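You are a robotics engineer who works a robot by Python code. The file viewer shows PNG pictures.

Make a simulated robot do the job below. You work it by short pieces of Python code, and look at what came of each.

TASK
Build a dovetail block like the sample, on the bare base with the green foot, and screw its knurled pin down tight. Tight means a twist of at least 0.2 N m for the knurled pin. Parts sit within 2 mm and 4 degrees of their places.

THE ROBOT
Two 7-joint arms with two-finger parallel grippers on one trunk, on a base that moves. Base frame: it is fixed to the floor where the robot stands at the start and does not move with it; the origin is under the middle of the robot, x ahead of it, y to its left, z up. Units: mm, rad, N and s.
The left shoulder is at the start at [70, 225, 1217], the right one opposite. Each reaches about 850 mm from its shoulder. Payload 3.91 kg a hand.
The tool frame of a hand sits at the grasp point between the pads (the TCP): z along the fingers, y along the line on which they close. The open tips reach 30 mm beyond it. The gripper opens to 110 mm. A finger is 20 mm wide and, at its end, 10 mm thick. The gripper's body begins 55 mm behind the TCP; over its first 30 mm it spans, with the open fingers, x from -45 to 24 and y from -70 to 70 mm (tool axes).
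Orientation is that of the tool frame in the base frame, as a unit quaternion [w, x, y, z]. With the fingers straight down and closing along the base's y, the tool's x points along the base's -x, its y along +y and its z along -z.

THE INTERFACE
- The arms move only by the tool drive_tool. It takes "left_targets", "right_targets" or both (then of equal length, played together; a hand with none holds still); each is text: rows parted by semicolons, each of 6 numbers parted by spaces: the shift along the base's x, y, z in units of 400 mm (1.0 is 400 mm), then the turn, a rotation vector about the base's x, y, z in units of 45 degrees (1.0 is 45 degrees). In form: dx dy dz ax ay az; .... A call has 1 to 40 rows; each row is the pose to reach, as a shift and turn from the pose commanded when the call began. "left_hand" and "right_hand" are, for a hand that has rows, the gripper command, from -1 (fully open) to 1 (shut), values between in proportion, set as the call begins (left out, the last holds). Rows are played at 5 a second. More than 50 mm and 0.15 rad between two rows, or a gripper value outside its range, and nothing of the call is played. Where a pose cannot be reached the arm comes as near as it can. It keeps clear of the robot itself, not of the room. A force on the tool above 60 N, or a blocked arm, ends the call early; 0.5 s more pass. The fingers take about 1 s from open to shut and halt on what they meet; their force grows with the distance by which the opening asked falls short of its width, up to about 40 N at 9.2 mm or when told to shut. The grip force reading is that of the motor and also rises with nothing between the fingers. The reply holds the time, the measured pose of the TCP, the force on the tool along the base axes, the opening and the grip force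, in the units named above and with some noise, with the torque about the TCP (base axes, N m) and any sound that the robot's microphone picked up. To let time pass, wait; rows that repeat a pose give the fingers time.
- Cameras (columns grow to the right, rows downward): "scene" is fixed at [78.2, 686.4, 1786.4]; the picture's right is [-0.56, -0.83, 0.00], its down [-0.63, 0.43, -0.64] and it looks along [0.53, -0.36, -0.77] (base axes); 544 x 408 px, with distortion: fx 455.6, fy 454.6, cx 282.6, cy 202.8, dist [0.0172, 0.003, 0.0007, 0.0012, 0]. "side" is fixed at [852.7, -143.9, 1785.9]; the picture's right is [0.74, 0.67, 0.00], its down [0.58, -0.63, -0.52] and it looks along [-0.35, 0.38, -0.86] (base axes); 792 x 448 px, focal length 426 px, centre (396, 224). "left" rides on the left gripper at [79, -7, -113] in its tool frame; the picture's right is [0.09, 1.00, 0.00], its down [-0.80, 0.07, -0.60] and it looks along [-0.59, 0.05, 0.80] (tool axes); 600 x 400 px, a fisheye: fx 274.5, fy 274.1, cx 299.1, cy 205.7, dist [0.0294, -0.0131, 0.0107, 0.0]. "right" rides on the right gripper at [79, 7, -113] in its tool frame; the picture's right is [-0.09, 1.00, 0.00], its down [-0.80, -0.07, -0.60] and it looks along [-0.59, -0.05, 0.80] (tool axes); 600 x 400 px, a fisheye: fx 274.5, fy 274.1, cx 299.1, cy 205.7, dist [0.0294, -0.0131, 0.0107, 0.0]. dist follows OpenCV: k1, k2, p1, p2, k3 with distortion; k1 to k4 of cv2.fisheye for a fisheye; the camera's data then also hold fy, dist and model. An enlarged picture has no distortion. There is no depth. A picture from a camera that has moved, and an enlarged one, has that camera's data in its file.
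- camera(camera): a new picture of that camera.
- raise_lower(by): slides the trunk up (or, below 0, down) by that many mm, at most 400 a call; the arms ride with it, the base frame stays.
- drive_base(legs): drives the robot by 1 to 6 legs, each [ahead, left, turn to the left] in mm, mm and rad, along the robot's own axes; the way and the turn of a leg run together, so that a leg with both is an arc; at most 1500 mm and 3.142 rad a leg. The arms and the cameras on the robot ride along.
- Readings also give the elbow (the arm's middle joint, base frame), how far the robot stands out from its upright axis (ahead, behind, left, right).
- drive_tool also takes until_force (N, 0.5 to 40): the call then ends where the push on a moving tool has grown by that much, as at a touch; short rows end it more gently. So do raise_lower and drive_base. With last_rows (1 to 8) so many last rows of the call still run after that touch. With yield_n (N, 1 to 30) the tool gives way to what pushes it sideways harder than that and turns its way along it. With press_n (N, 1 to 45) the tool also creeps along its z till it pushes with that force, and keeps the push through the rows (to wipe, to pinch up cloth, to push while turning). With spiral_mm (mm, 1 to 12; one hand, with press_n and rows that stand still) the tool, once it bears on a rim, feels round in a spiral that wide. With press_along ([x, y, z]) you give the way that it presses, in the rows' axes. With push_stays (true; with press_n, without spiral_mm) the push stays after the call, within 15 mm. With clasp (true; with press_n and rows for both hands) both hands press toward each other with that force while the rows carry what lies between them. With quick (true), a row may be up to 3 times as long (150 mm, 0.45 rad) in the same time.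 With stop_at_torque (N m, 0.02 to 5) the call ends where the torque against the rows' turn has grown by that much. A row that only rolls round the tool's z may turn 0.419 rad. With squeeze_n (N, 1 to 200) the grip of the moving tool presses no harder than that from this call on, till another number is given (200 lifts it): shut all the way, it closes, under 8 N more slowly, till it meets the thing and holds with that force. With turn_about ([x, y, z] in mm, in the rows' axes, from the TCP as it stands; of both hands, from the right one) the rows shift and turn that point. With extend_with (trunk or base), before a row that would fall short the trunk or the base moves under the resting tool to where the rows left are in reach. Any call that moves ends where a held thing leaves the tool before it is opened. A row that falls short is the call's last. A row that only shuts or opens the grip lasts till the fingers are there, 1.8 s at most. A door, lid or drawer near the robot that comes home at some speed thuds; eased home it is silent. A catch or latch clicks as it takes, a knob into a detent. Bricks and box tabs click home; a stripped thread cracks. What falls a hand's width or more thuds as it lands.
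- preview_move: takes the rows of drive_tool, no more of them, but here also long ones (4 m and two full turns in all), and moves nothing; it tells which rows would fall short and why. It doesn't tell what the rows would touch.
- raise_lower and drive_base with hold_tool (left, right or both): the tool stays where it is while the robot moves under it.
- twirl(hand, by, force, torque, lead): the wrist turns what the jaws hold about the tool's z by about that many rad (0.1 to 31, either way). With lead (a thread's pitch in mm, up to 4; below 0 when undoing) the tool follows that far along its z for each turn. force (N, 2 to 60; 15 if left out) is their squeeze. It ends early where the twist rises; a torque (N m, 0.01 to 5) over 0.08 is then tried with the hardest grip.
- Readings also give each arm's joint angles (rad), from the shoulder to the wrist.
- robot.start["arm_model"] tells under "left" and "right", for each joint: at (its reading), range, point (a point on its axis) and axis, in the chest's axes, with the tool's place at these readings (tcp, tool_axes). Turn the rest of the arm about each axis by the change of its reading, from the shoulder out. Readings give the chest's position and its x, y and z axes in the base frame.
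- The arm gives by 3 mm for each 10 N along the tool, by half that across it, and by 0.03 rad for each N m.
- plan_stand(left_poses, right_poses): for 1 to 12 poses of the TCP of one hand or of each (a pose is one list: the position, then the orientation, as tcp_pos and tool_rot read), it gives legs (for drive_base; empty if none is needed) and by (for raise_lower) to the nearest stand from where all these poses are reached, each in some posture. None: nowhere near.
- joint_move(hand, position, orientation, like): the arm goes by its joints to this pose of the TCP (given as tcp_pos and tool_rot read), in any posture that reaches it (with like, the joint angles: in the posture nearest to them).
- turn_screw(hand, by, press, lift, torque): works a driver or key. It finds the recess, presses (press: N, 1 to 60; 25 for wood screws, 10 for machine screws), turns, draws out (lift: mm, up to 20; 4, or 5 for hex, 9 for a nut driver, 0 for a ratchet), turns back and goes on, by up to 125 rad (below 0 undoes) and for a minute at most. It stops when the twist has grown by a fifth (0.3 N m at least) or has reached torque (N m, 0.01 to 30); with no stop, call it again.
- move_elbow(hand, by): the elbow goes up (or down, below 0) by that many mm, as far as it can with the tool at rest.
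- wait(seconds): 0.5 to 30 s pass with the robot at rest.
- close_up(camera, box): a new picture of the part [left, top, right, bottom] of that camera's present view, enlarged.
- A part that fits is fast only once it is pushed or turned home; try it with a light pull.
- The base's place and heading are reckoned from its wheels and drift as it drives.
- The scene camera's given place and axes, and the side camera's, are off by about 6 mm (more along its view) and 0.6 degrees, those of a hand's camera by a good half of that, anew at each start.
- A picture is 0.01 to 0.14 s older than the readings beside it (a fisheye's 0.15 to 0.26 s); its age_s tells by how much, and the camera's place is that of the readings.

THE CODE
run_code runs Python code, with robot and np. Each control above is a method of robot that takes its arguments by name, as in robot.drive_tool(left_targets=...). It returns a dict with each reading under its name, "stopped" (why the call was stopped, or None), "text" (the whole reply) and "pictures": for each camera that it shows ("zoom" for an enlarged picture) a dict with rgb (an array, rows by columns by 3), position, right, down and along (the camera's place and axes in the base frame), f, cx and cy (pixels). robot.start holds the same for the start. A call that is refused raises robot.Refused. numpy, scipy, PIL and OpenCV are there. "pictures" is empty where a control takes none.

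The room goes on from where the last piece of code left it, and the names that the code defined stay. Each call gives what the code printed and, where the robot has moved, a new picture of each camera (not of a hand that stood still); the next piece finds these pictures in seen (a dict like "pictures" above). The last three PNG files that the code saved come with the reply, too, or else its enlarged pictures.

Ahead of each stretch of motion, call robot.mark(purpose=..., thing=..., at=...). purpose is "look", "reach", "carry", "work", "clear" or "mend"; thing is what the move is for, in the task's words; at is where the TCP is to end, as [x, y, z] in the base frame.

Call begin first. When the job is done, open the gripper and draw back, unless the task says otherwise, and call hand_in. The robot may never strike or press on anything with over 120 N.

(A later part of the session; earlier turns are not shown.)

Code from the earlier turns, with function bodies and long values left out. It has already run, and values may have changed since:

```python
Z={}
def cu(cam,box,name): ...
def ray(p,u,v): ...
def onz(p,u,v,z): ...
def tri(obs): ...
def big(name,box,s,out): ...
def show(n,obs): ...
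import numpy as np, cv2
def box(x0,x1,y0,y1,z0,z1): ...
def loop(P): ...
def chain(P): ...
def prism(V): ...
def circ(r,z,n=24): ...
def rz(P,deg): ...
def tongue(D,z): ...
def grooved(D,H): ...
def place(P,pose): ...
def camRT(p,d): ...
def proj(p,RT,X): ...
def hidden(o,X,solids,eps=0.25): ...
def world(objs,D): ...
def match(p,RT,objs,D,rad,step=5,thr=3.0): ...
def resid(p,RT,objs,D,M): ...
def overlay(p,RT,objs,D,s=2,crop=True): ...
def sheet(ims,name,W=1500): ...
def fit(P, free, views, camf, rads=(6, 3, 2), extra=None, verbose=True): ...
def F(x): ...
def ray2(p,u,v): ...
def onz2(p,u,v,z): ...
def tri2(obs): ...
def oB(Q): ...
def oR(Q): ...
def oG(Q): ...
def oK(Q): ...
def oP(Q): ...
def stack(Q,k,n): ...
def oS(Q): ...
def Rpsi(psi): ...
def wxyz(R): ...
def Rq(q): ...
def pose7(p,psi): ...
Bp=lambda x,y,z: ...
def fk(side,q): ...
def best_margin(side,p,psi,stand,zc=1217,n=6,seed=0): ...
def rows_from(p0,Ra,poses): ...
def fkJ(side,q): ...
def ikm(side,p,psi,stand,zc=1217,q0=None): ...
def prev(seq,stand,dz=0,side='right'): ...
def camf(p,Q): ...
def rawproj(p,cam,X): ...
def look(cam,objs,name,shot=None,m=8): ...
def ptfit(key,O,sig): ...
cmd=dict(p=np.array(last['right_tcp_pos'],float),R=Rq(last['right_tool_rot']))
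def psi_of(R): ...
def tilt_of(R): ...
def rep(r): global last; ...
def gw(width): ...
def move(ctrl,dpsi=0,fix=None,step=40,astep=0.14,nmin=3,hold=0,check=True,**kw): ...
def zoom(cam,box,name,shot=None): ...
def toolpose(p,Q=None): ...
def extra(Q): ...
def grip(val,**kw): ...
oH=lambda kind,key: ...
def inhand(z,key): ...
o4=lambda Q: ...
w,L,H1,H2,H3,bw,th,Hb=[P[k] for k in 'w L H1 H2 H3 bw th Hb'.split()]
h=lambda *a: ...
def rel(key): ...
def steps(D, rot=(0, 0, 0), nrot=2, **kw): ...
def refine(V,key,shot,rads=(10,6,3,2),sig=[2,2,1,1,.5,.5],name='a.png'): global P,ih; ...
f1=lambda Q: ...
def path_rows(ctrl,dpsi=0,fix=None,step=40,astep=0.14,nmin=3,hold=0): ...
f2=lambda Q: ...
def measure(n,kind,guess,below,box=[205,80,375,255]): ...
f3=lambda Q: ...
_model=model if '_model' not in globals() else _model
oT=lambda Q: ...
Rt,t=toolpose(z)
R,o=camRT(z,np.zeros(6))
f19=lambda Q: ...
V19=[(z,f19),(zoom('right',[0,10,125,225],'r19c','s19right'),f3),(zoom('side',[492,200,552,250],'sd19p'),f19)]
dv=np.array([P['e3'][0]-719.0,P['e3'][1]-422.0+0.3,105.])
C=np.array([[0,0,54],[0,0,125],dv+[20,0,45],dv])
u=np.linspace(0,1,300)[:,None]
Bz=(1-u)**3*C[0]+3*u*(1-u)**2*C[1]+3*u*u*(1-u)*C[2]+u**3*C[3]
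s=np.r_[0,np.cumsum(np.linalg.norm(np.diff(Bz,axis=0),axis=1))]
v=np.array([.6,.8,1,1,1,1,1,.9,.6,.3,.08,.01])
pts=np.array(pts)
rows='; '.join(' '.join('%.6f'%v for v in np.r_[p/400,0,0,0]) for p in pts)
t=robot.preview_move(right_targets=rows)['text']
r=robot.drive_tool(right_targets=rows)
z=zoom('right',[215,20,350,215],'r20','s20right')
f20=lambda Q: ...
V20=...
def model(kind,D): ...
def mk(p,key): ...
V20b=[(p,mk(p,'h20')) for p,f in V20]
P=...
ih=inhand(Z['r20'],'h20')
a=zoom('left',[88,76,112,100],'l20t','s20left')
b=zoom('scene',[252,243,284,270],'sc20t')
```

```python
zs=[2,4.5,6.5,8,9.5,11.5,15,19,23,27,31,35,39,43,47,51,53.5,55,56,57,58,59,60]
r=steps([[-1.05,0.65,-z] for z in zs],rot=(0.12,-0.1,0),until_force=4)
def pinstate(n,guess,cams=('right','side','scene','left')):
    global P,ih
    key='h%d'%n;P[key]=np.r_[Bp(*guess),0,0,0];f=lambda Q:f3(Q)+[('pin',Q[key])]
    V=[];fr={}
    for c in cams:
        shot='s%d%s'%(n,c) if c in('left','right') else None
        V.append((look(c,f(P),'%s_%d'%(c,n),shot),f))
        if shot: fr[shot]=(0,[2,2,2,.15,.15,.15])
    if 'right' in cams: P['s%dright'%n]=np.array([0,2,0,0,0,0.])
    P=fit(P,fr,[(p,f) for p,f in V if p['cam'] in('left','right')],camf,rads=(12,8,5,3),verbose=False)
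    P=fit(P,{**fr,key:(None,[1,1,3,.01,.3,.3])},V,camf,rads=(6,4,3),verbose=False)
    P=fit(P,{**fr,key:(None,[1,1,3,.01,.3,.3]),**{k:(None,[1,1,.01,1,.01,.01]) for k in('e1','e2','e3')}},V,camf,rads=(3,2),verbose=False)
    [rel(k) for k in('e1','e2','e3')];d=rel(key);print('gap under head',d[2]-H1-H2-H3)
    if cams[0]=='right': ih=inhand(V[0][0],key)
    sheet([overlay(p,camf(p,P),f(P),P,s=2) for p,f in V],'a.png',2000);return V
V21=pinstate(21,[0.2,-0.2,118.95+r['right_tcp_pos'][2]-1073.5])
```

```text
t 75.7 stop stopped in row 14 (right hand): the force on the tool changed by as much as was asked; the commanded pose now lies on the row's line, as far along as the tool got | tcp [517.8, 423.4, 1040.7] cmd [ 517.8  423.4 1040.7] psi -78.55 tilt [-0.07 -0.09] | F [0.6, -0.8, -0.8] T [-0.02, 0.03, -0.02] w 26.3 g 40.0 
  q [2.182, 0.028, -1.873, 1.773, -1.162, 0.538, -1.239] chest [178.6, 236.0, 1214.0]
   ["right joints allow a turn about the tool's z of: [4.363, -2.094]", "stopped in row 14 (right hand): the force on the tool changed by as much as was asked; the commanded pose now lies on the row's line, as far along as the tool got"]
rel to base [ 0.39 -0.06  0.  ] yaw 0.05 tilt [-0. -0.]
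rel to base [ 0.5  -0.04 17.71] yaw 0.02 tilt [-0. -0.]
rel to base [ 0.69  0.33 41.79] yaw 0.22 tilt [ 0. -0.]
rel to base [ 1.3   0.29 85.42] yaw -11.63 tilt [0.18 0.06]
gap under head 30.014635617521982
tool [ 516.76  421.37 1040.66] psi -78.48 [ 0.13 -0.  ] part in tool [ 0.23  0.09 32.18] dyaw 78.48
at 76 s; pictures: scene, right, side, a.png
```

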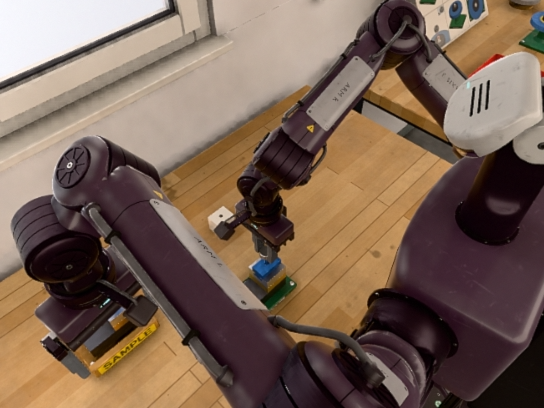

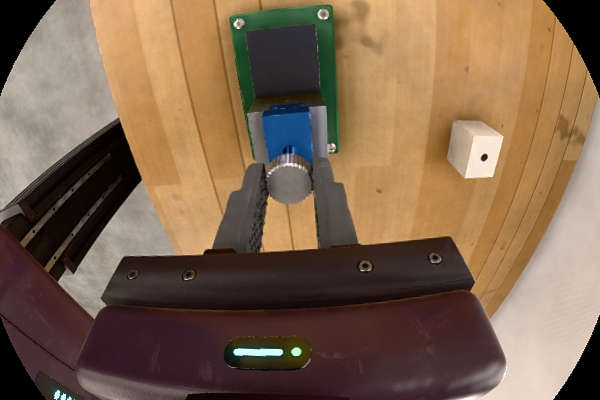

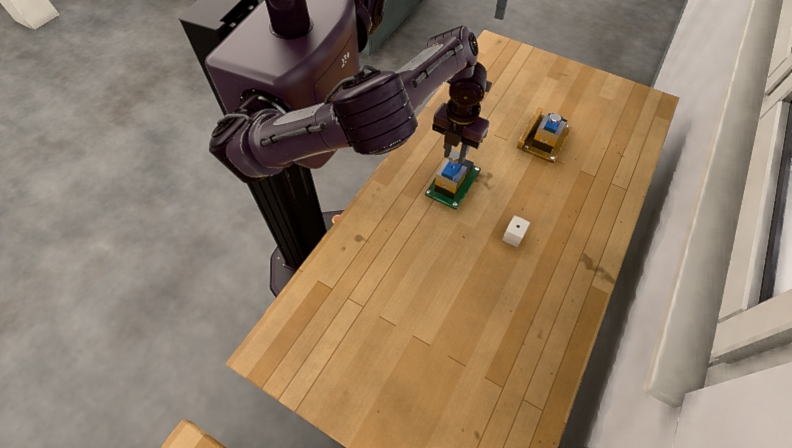

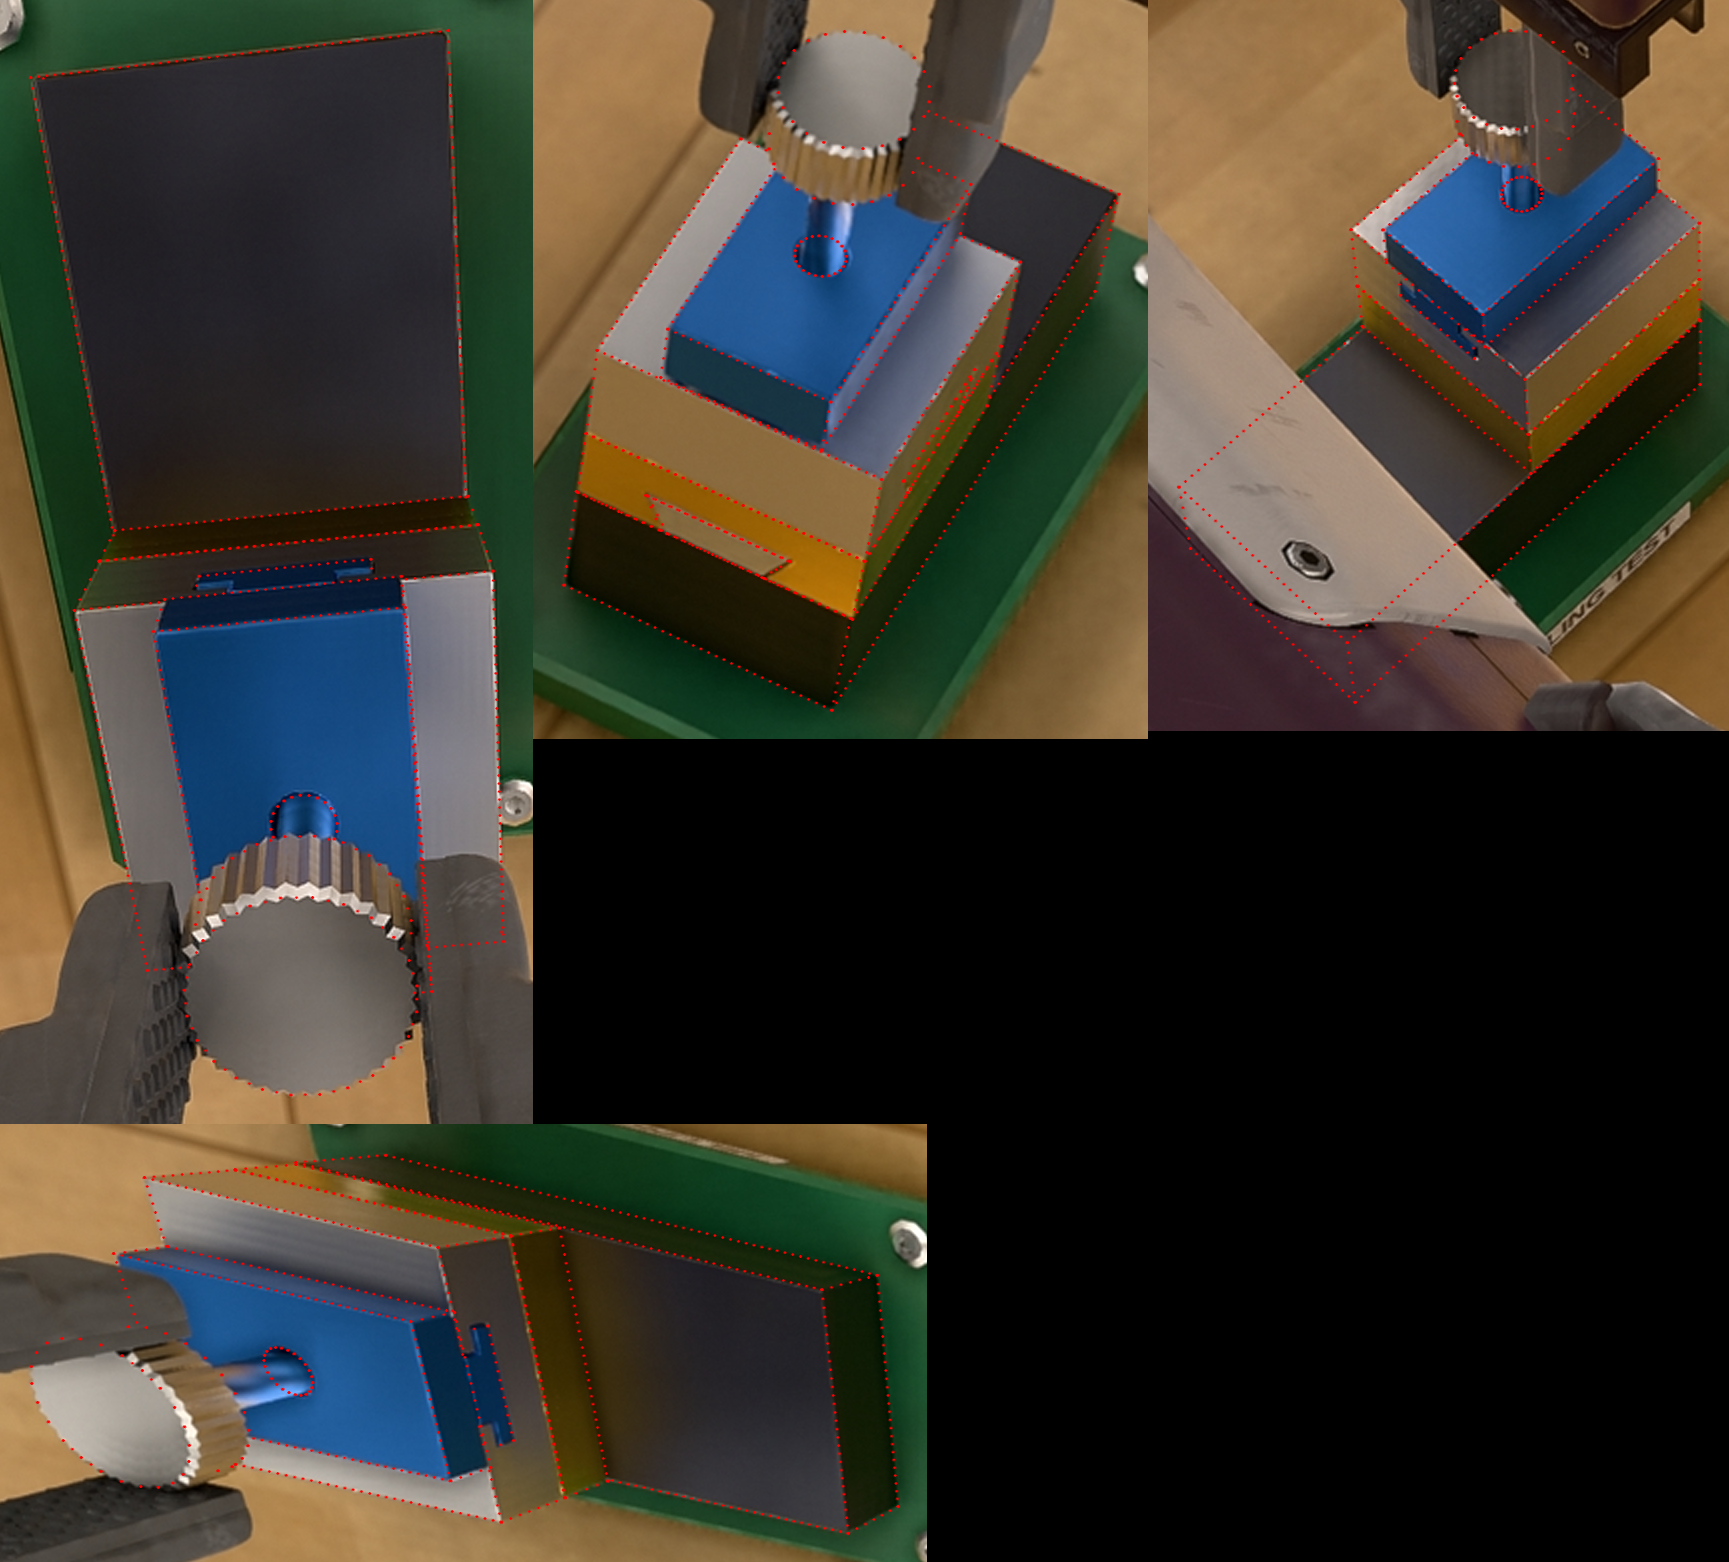

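```python
zs=[0,0.5,1.5,3,4.5,6,8,11,14,17,19,20.5,21.5,22.3,23.1,23.9,24.7,25.5,26.3]
r=steps([[-1.3,-0.35,-z] for z in zs],until_force=5)
V22=pinstate(22,[0.2,0,85.4+r['right_tcp_pos'][2]-1040.2])
```

```text
t 77.9 stop stopped in row 8 (right hand): the force on the tool changed by as much as was asked; the commanded pose now lies on the row's line, as far along as the tool got | tcp [515.1, 422.2, 1034.3] cmd [ 515.1  422.2 1034.3] psi -78.55 tilt [ 0.28 -0.38] | F [0.7, -0.1, -1.3] T [0.03, -0.17, -0.02] w 26.3 g 39.8 
  q [2.173, 0.028, -1.874, 1.785, -1.155, 0.517, -1.229] chest [179.0, 236.3, 1214.0]
   ["right joints allow a turn about the tool's z of: [4.363, -2.094]", "stopped in row 8 (right hand): the force on the tool changed by as much as was asked; the commanded pose now lies on the row's line, as far along as the tool got"]
rel to base [ 0.35 -0.08  0.  ] yaw -0.01 tilt [-0. -0.]
rel to base [ 0.13  0.02 17.71] yaw -0.02 tilt [-0. -0.]
rel to base [ 0.07  0.32 41.79] yaw 0.12 tilt [ 0. -0.]
rel to base [ 0.11  0.1  79.95] yaw -11.63 tilt [ 0.19 -0.01]
gap under head 24.544231634078848
tool [ 515.54  421.06 1035.62] psi -78.50 [ 0.26 -0.29] part in tool [ 0.05 -0.02 32.61] dyaw 78.50
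at 78 s; pictures: scene, right, side, a.png
```

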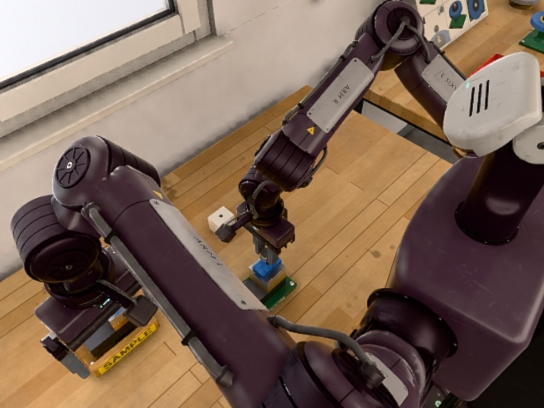

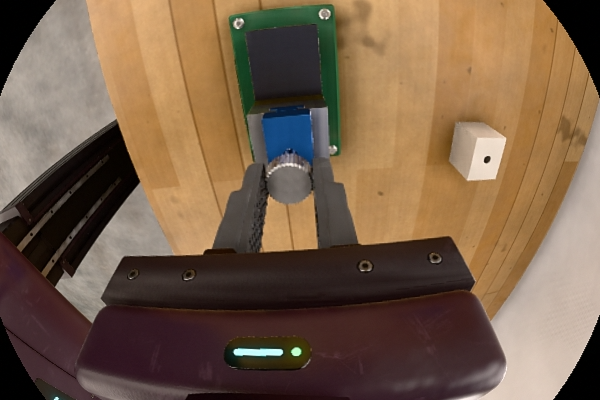

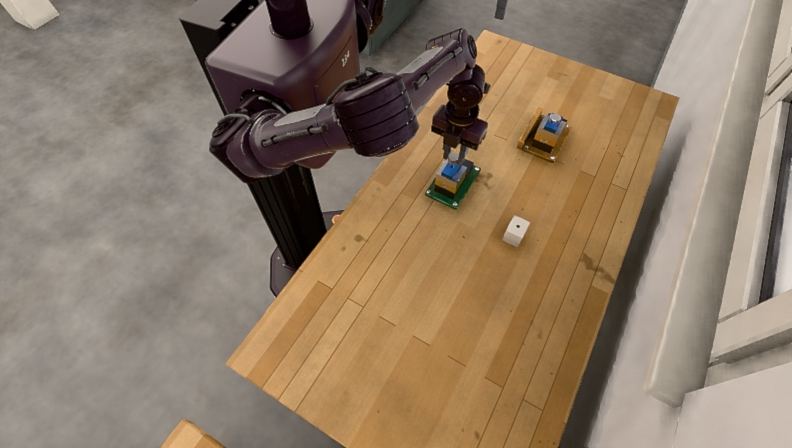

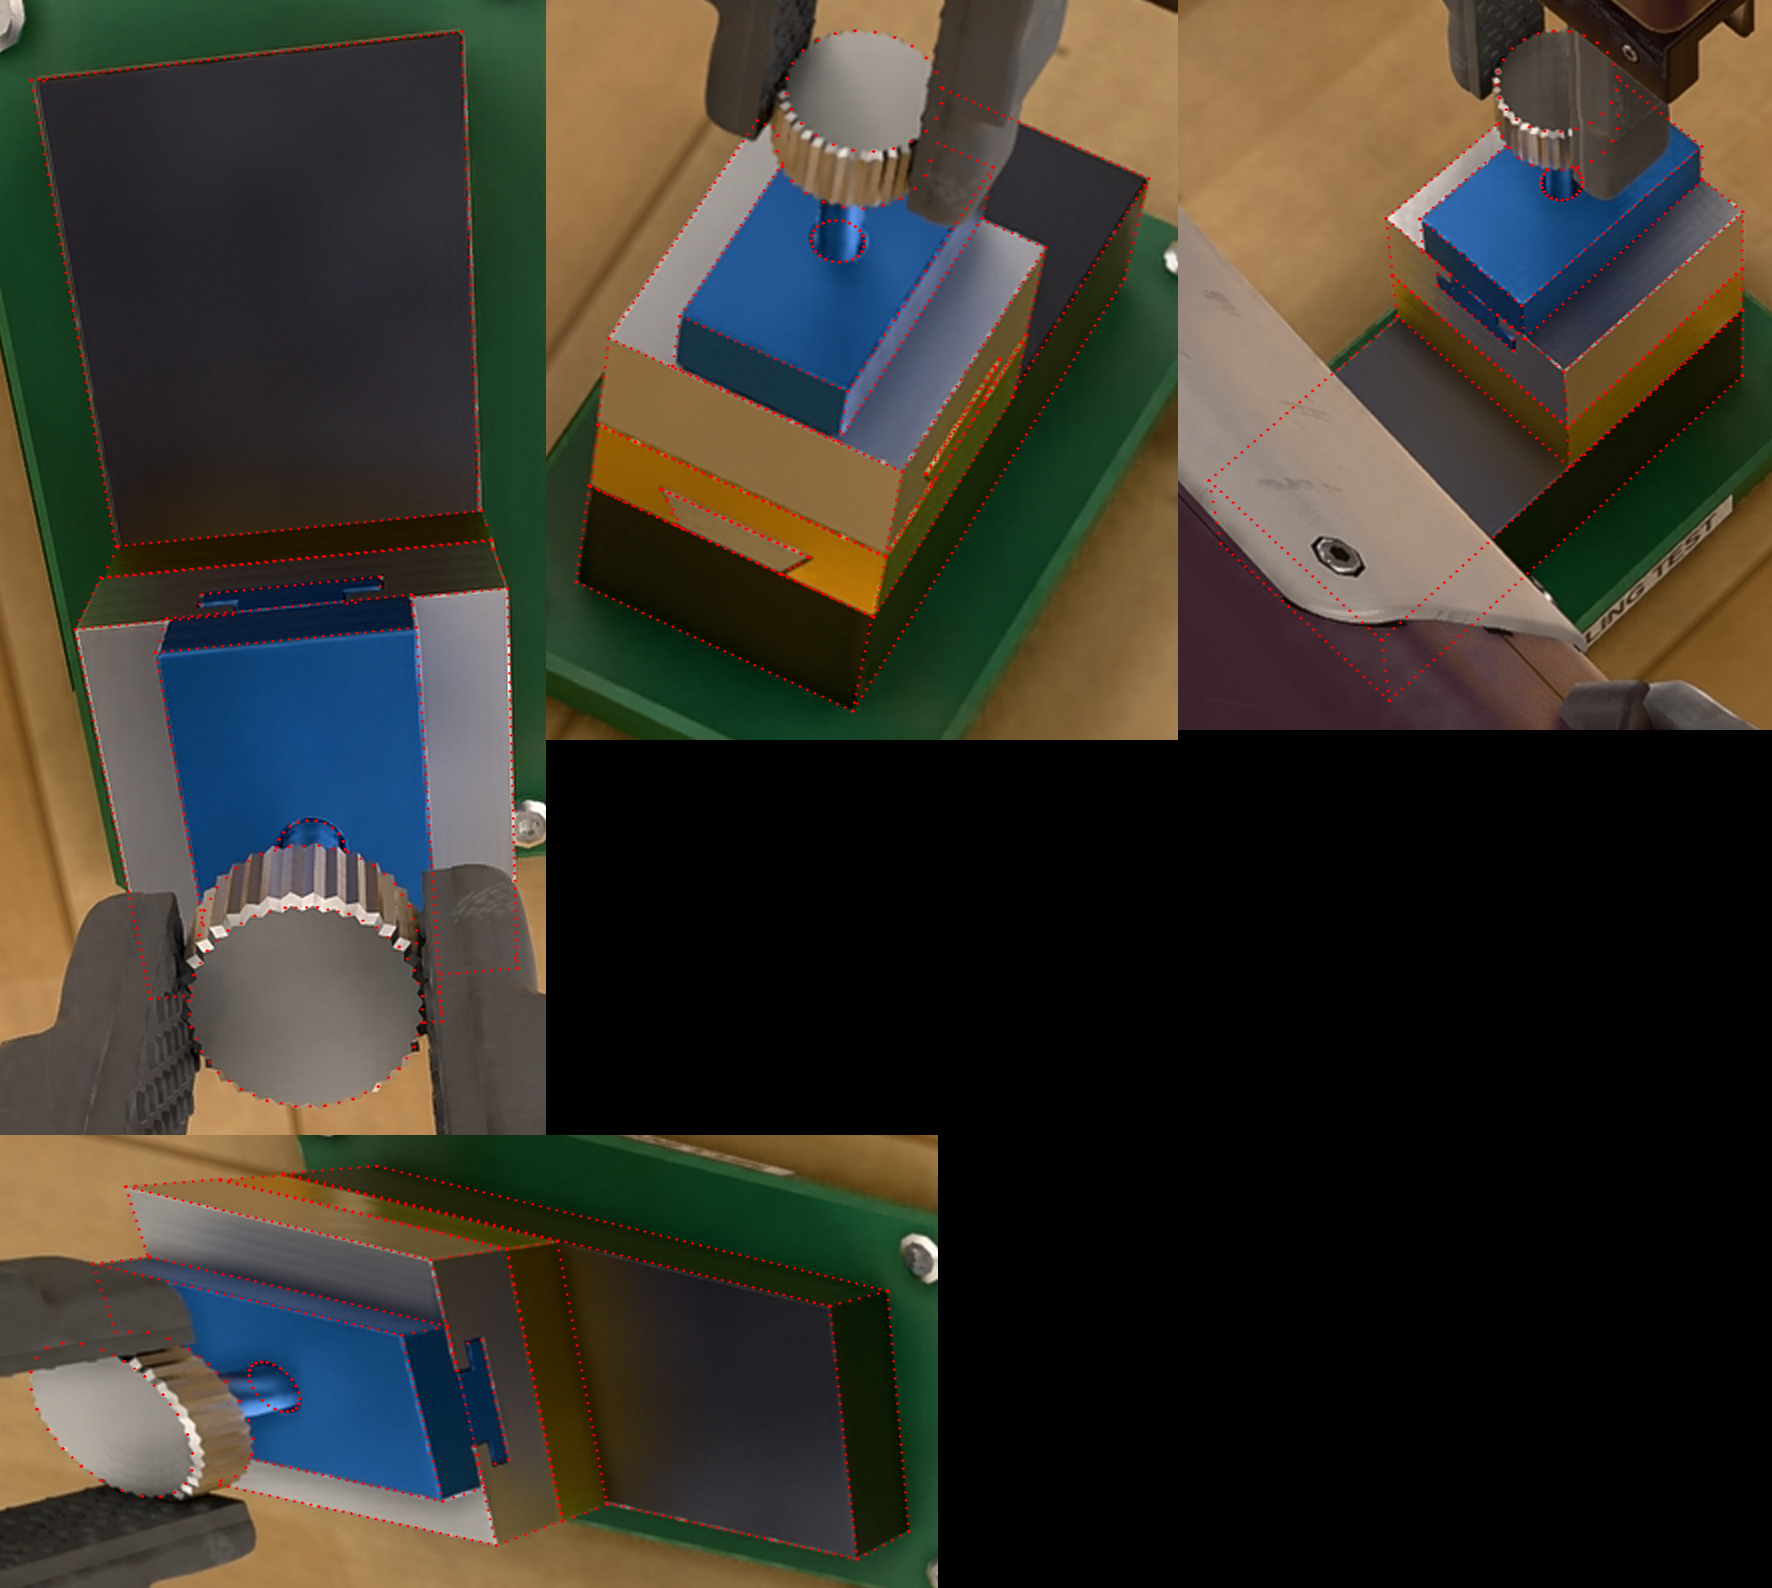

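```python
zs=[0.3,1.2,2.5,4,6,8.5,11,13,14.3,15.3,16.1,16.9,17.7,18.5,19.3,20.1,20.9,21.7]
r=steps([[0.65,-0.1,-z] for z in zs],until_force=7)
V23=pinstate(23,[0.2,0,80+r['right_tcp_pos'][2]-1034.3])
```

```text
t 81.7 stop None | tcp [516.2, 423.9, 1015.0] cmd [ 515.76  422.23 1012.6 ] psi -78.55 tilt [ 0.02 -0.16] | F [1.7, -1.6, 2.5] T [-0.06, 0.0, 0.01] w 26.3 g 40.2 
  q [2.135, 0.014, -1.901, 1.78, -1.136, 0.478, -1.223] chest [177.6, 235.9, 1213.7]
   ["right joints allow a turn about the tool's z of: [4.363, -2.094]"]
rel to base [-0.01  0.27  0.  ] yaw -0.00 tilt [-0. -0.]
rel to base [-0.12  0.33 17.72] yaw -0.04 tilt [-0.  0.]
rel to base [-0.13  0.17 41.79] yaw 0.11 tilt [ 0. -0.]
rel to base [ 0.23 -0.13 60.3 ] yaw -11.63 tilt [0.05 0.06]
gap under head 4.895522261951312
tool [ 515.9   421.14 1016.13] psi -78.55 [ 0.11 -0.13] part in tool [-0.13 -0.15 32.77] dyaw 78.55
at 82 s; pictures: scene, right, side, a.png
```

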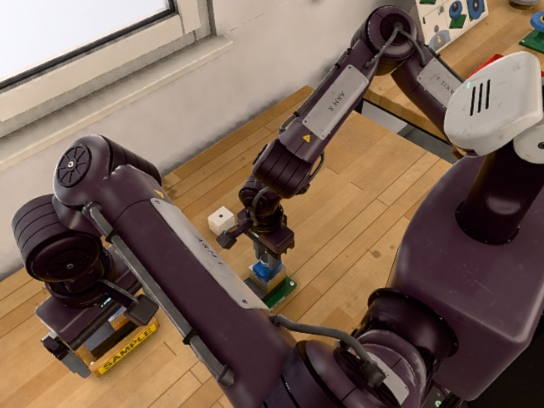

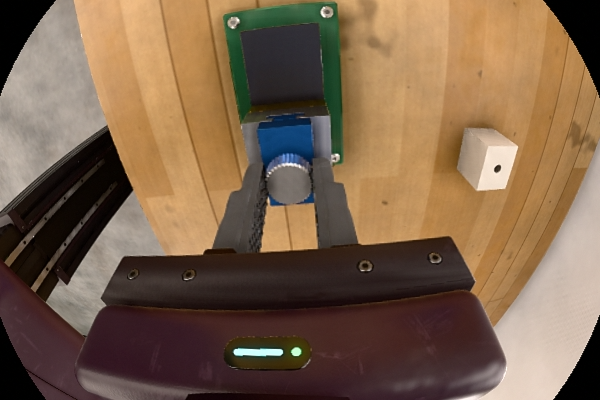

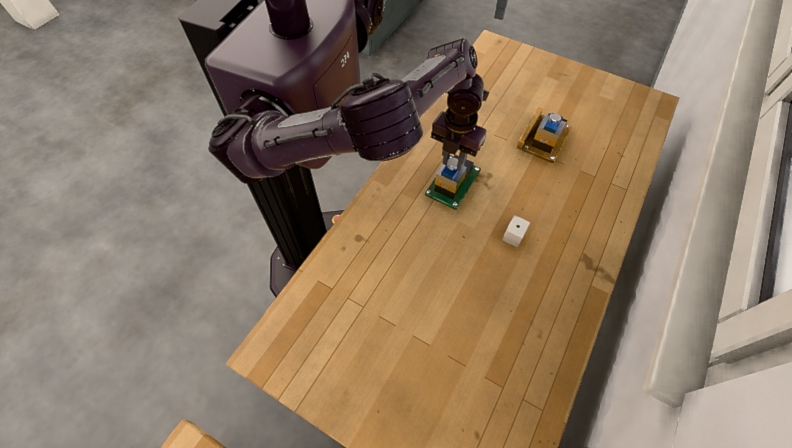

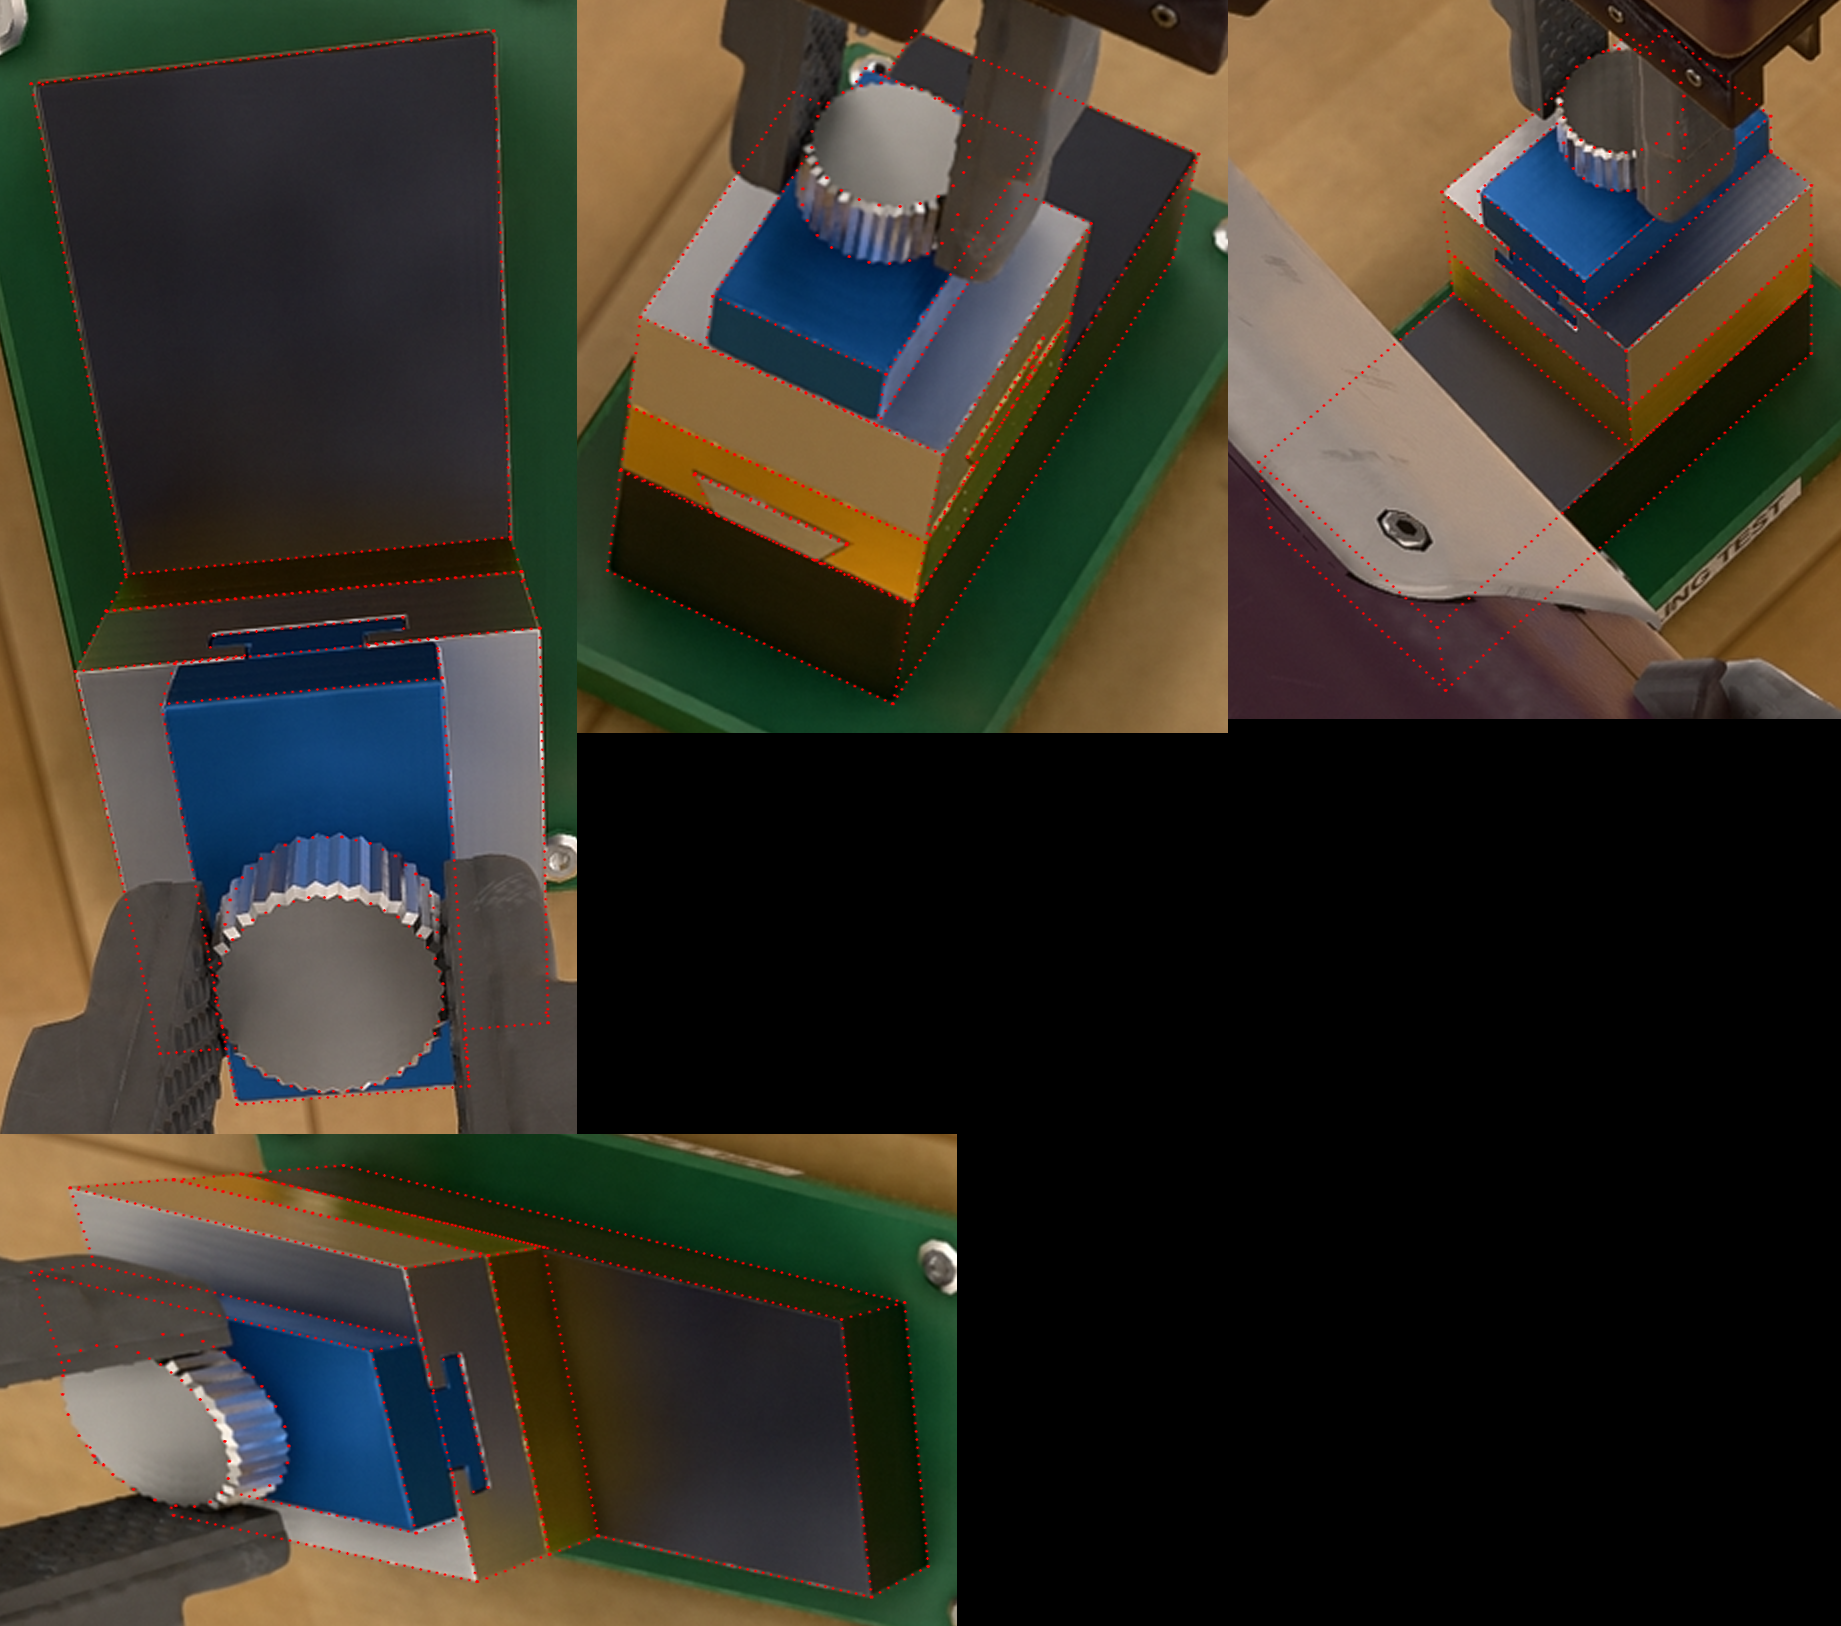

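```python
robot.mark(purpose='work',thing='knurled pin',at=[515.9,422.5,1010])
r=robot.twirl(hand='right',by=9.0,force=15,torque=0.35,lead=1.0);rep(r);print(r['text'])
print(ih)
V24=pinstate(24,[0,0,58.6],cams=('right','side','scene'))
```

```text
t 103.1 stop None | tcp [515.5, 422.4, 1014.3] cmd [ 515.76  422.23 1012.6 ] psi 125.90 tilt [-0.31 -0.36] | F [0.3, -0.1, -0.7] T [0.02, 0.01, 0.0] w 42.1 g 0.0 
  q [1.88, 0.051, -1.663, 1.717, -1.452, 0.286, 1.381] chest [178.5, 235.4, 1214.1]
   ['right_mean force: [-0.13, -1.09, -0.53]', 'fingers rolled: 9.006', 'strokes: 4']
time_s: 103.1
left_tcp_pos: [404.7, 719.9, 1237.9]
left_tool_rot: [0.001, -0.169, 0.986, -0.001]
left_contact_force: [-0.7, 0.2, 1.0]
left_mean force: [-0.22, 0.18, -0.43]
left_torque: [-0.01, 0.01, -0.01]
left_width: 110.0
left_grasp_force: 0.0
left_joint angles: [0.066, 2.56, 0.164, 1.813, -1.466, 1.009, 1.929]
left_elbow: [116.0, 620.2, 1467.0]
right_tcp_pos: [515.5, 422.4, 1014.3]
right_tool_rot: [0.001, 0.891, -0.455, 0.004]
right_contact_force: [0.3, -0.1, -0.7]
right_mean force: [-0.13, -1.09, -0.53]
right_torque: [0.02, 0.01, 0.0]
right_width: 42.1
right_grasp_force: 0.0
right_joint angles: [1.88, 0.051, -1.663, 1.717, -1.452, 0.286, 1.381]
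right_elbow: [585.7, 143.5, 1305.0]
trunk travel left (down, up): [-710.0, 230.0]
robot x, y, heading: [169.1, 230.2, 0.343]
stands out: [445.0, 265.0, 464.0, 284.0]
chest position: [178.5, 235.4, 1214.1]
chest axes: [[0.9433, 0.3319, -0.0034], [-0.3319, 0.9433, -0.0019], [0.0026, 0.0029, 1.0]]
fingers rolled: 9.006
strokes: 4
[-0.13 -0.15 32.77]
rel to base [-0.02  0.25  0.  ] yaw 0.10 tilt [-0. -0.]
rel to base [-0.13  0.26 17.72] yaw 0.02 tilt [-0.  0.]
rel to base [-0.06  0.31 41.79] yaw 0.12 tilt [ 0. -0.]
rel to base [ 0.3   0.06 58.39] yaw -11.63 tilt [-0.01  0.04]
gap under head 2.9832180394036936
tool [ 514.67  426.1  1014.75] psi 125.87 [-0.08 -0.37] part in tool [ 4.47  2.02 33.32] dyaw -125.87
at 103 s; pictures: scene, right, side, a.png
```

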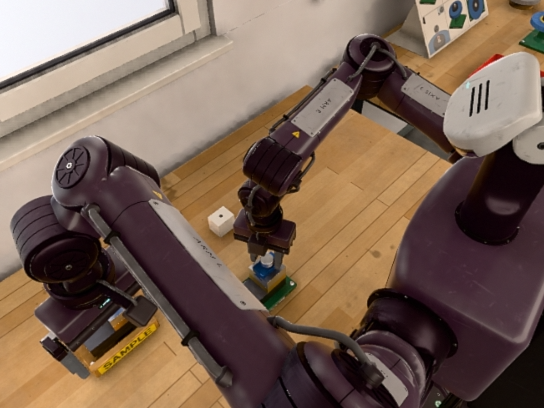

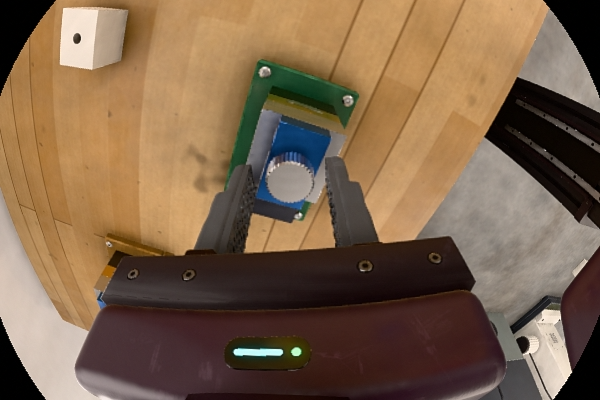

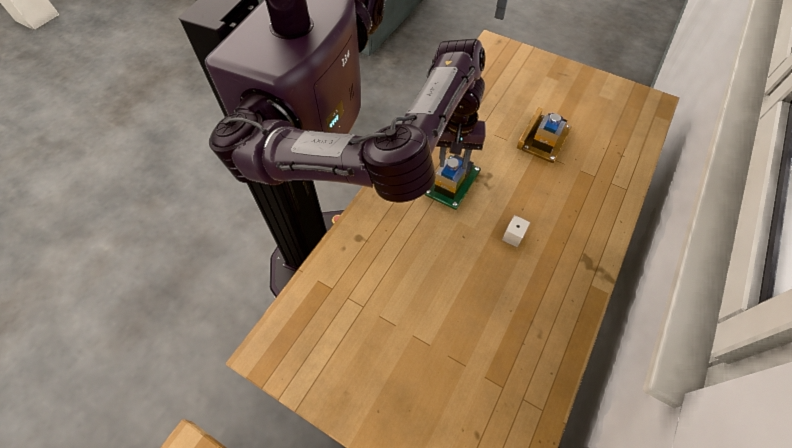

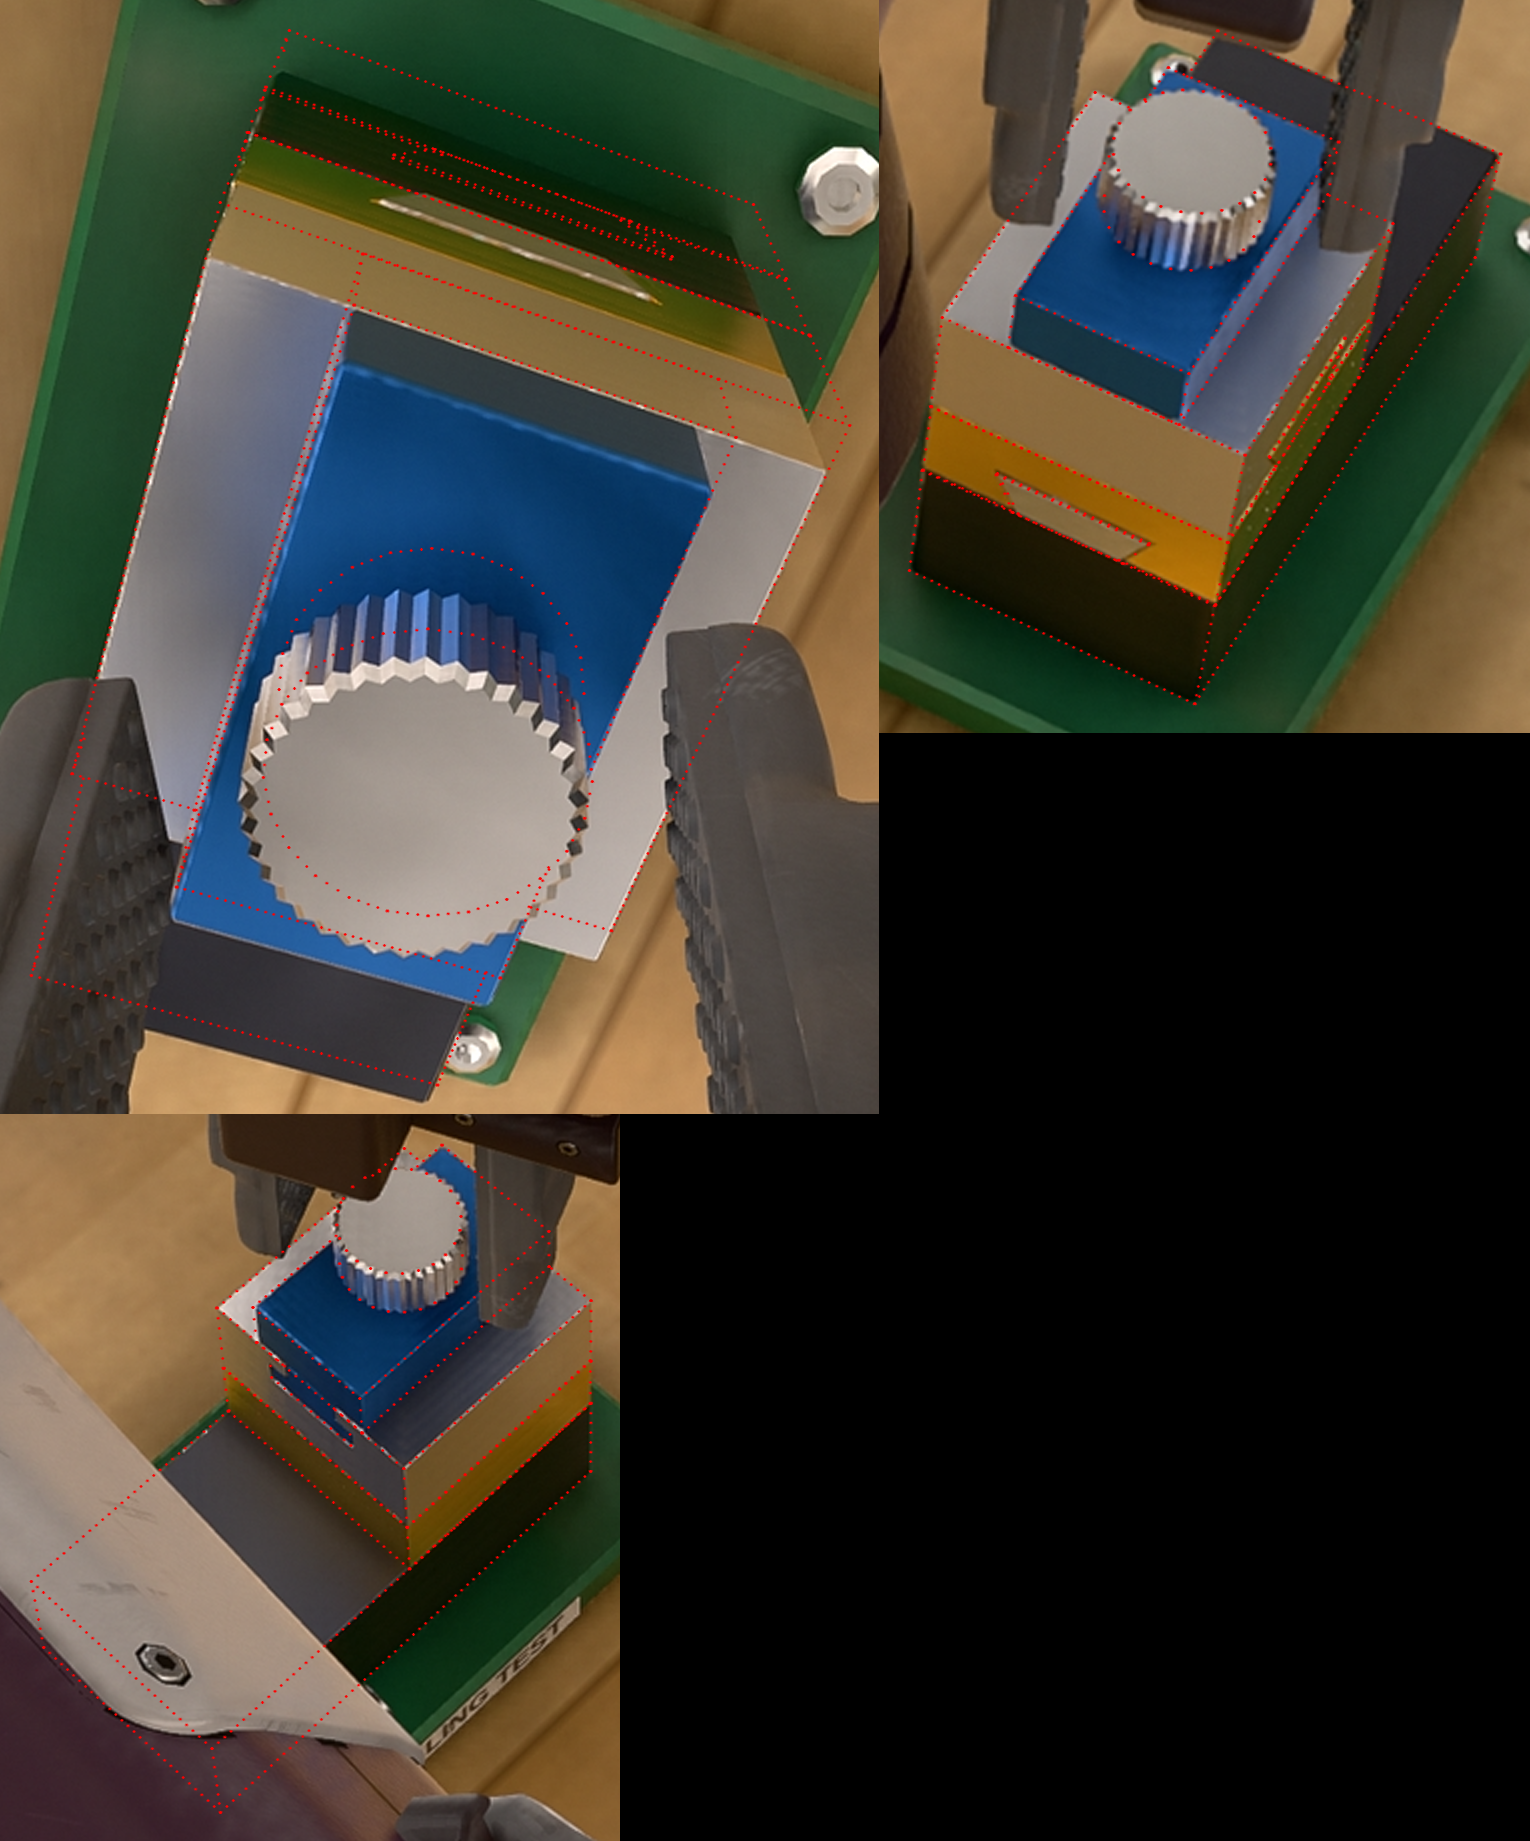

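```python
robot.mark(purpose='work',thing='knurled pin',at=[515.9,422.5,1010.5])
r=robot.twirl(hand='right',by=22.0,force=15,torque=0.35,lead=1.25);rep(r)
def pinfixed(n,guess):
    global P
    key='h%d'%n;P[key]=np.r_[Bp(*guess),0,0,0];f=lambda Q:f3(Q)+[('pin',Q[key])]
    V=[(look(c,f(P),'%s_%d'%(c,n)),f) for c in('side','scene')]
    P=fit(P,{key:(None,[.3,.3,3,.01,.3,.3]),**{k:(None,[1,1,.01,1,.01,.01]) for k in('e1','e2','e3')}},V,camf,rads=(4,3,2),verbose=False)
    [rel(k) for k in('e1','e2','e3')];d=rel(key);print('gap under head',d[2]-H1-H2-H3)
    z=zoom('right',[215,70,365,230],'r%d'%n)
    sheet([overlay(p,camf(p,P),f(P),P,s=2) for p,f in V]+[z['rgb']],'a.png',2000);return V
V25=pinfixed(25,[0.1,0,55.6])
```

```text
t 157.8 stop the twist at the wrist rose to the torque asked for | tcp [515.2, 422.5, 1011.0] cmd [ 515.76  422.23 1012.6 ] psi -128.30 tilt [ 0.05 -0.1 ] | F [-0.4, -0.8, 0.8] T [0.02, 0.01, 0.0] w 42.4 g 0.1 
  q [2.051, 0.031, -1.836, 1.765, -1.229, 0.417, -0.394] chest [178.4, 235.3, 1214.1]
   ['right_mean force: [-0.03, -0.32, -0.68]', 'fingers rolled: 16.93', 'strokes: 8', 'stopped: the twist at the wrist rose to the torque asked for']
rel to base [-0.01  0.29  0.  ] yaw 0.07 tilt [-0. -0.]
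rel to base [-0.09  0.32 17.72] yaw 0.01 tilt [-0.  0.]
rel to base [-0.09  0.09 41.79] yaw -0.02 tilt [ 0. -0.]
rel to base [ 0.11  0.05 54.71] yaw -11.63 tilt [-0.01  0.  ]
gap under head -0.6973126632708659
at 158 s; pictures: scene, right, side, a.png
```

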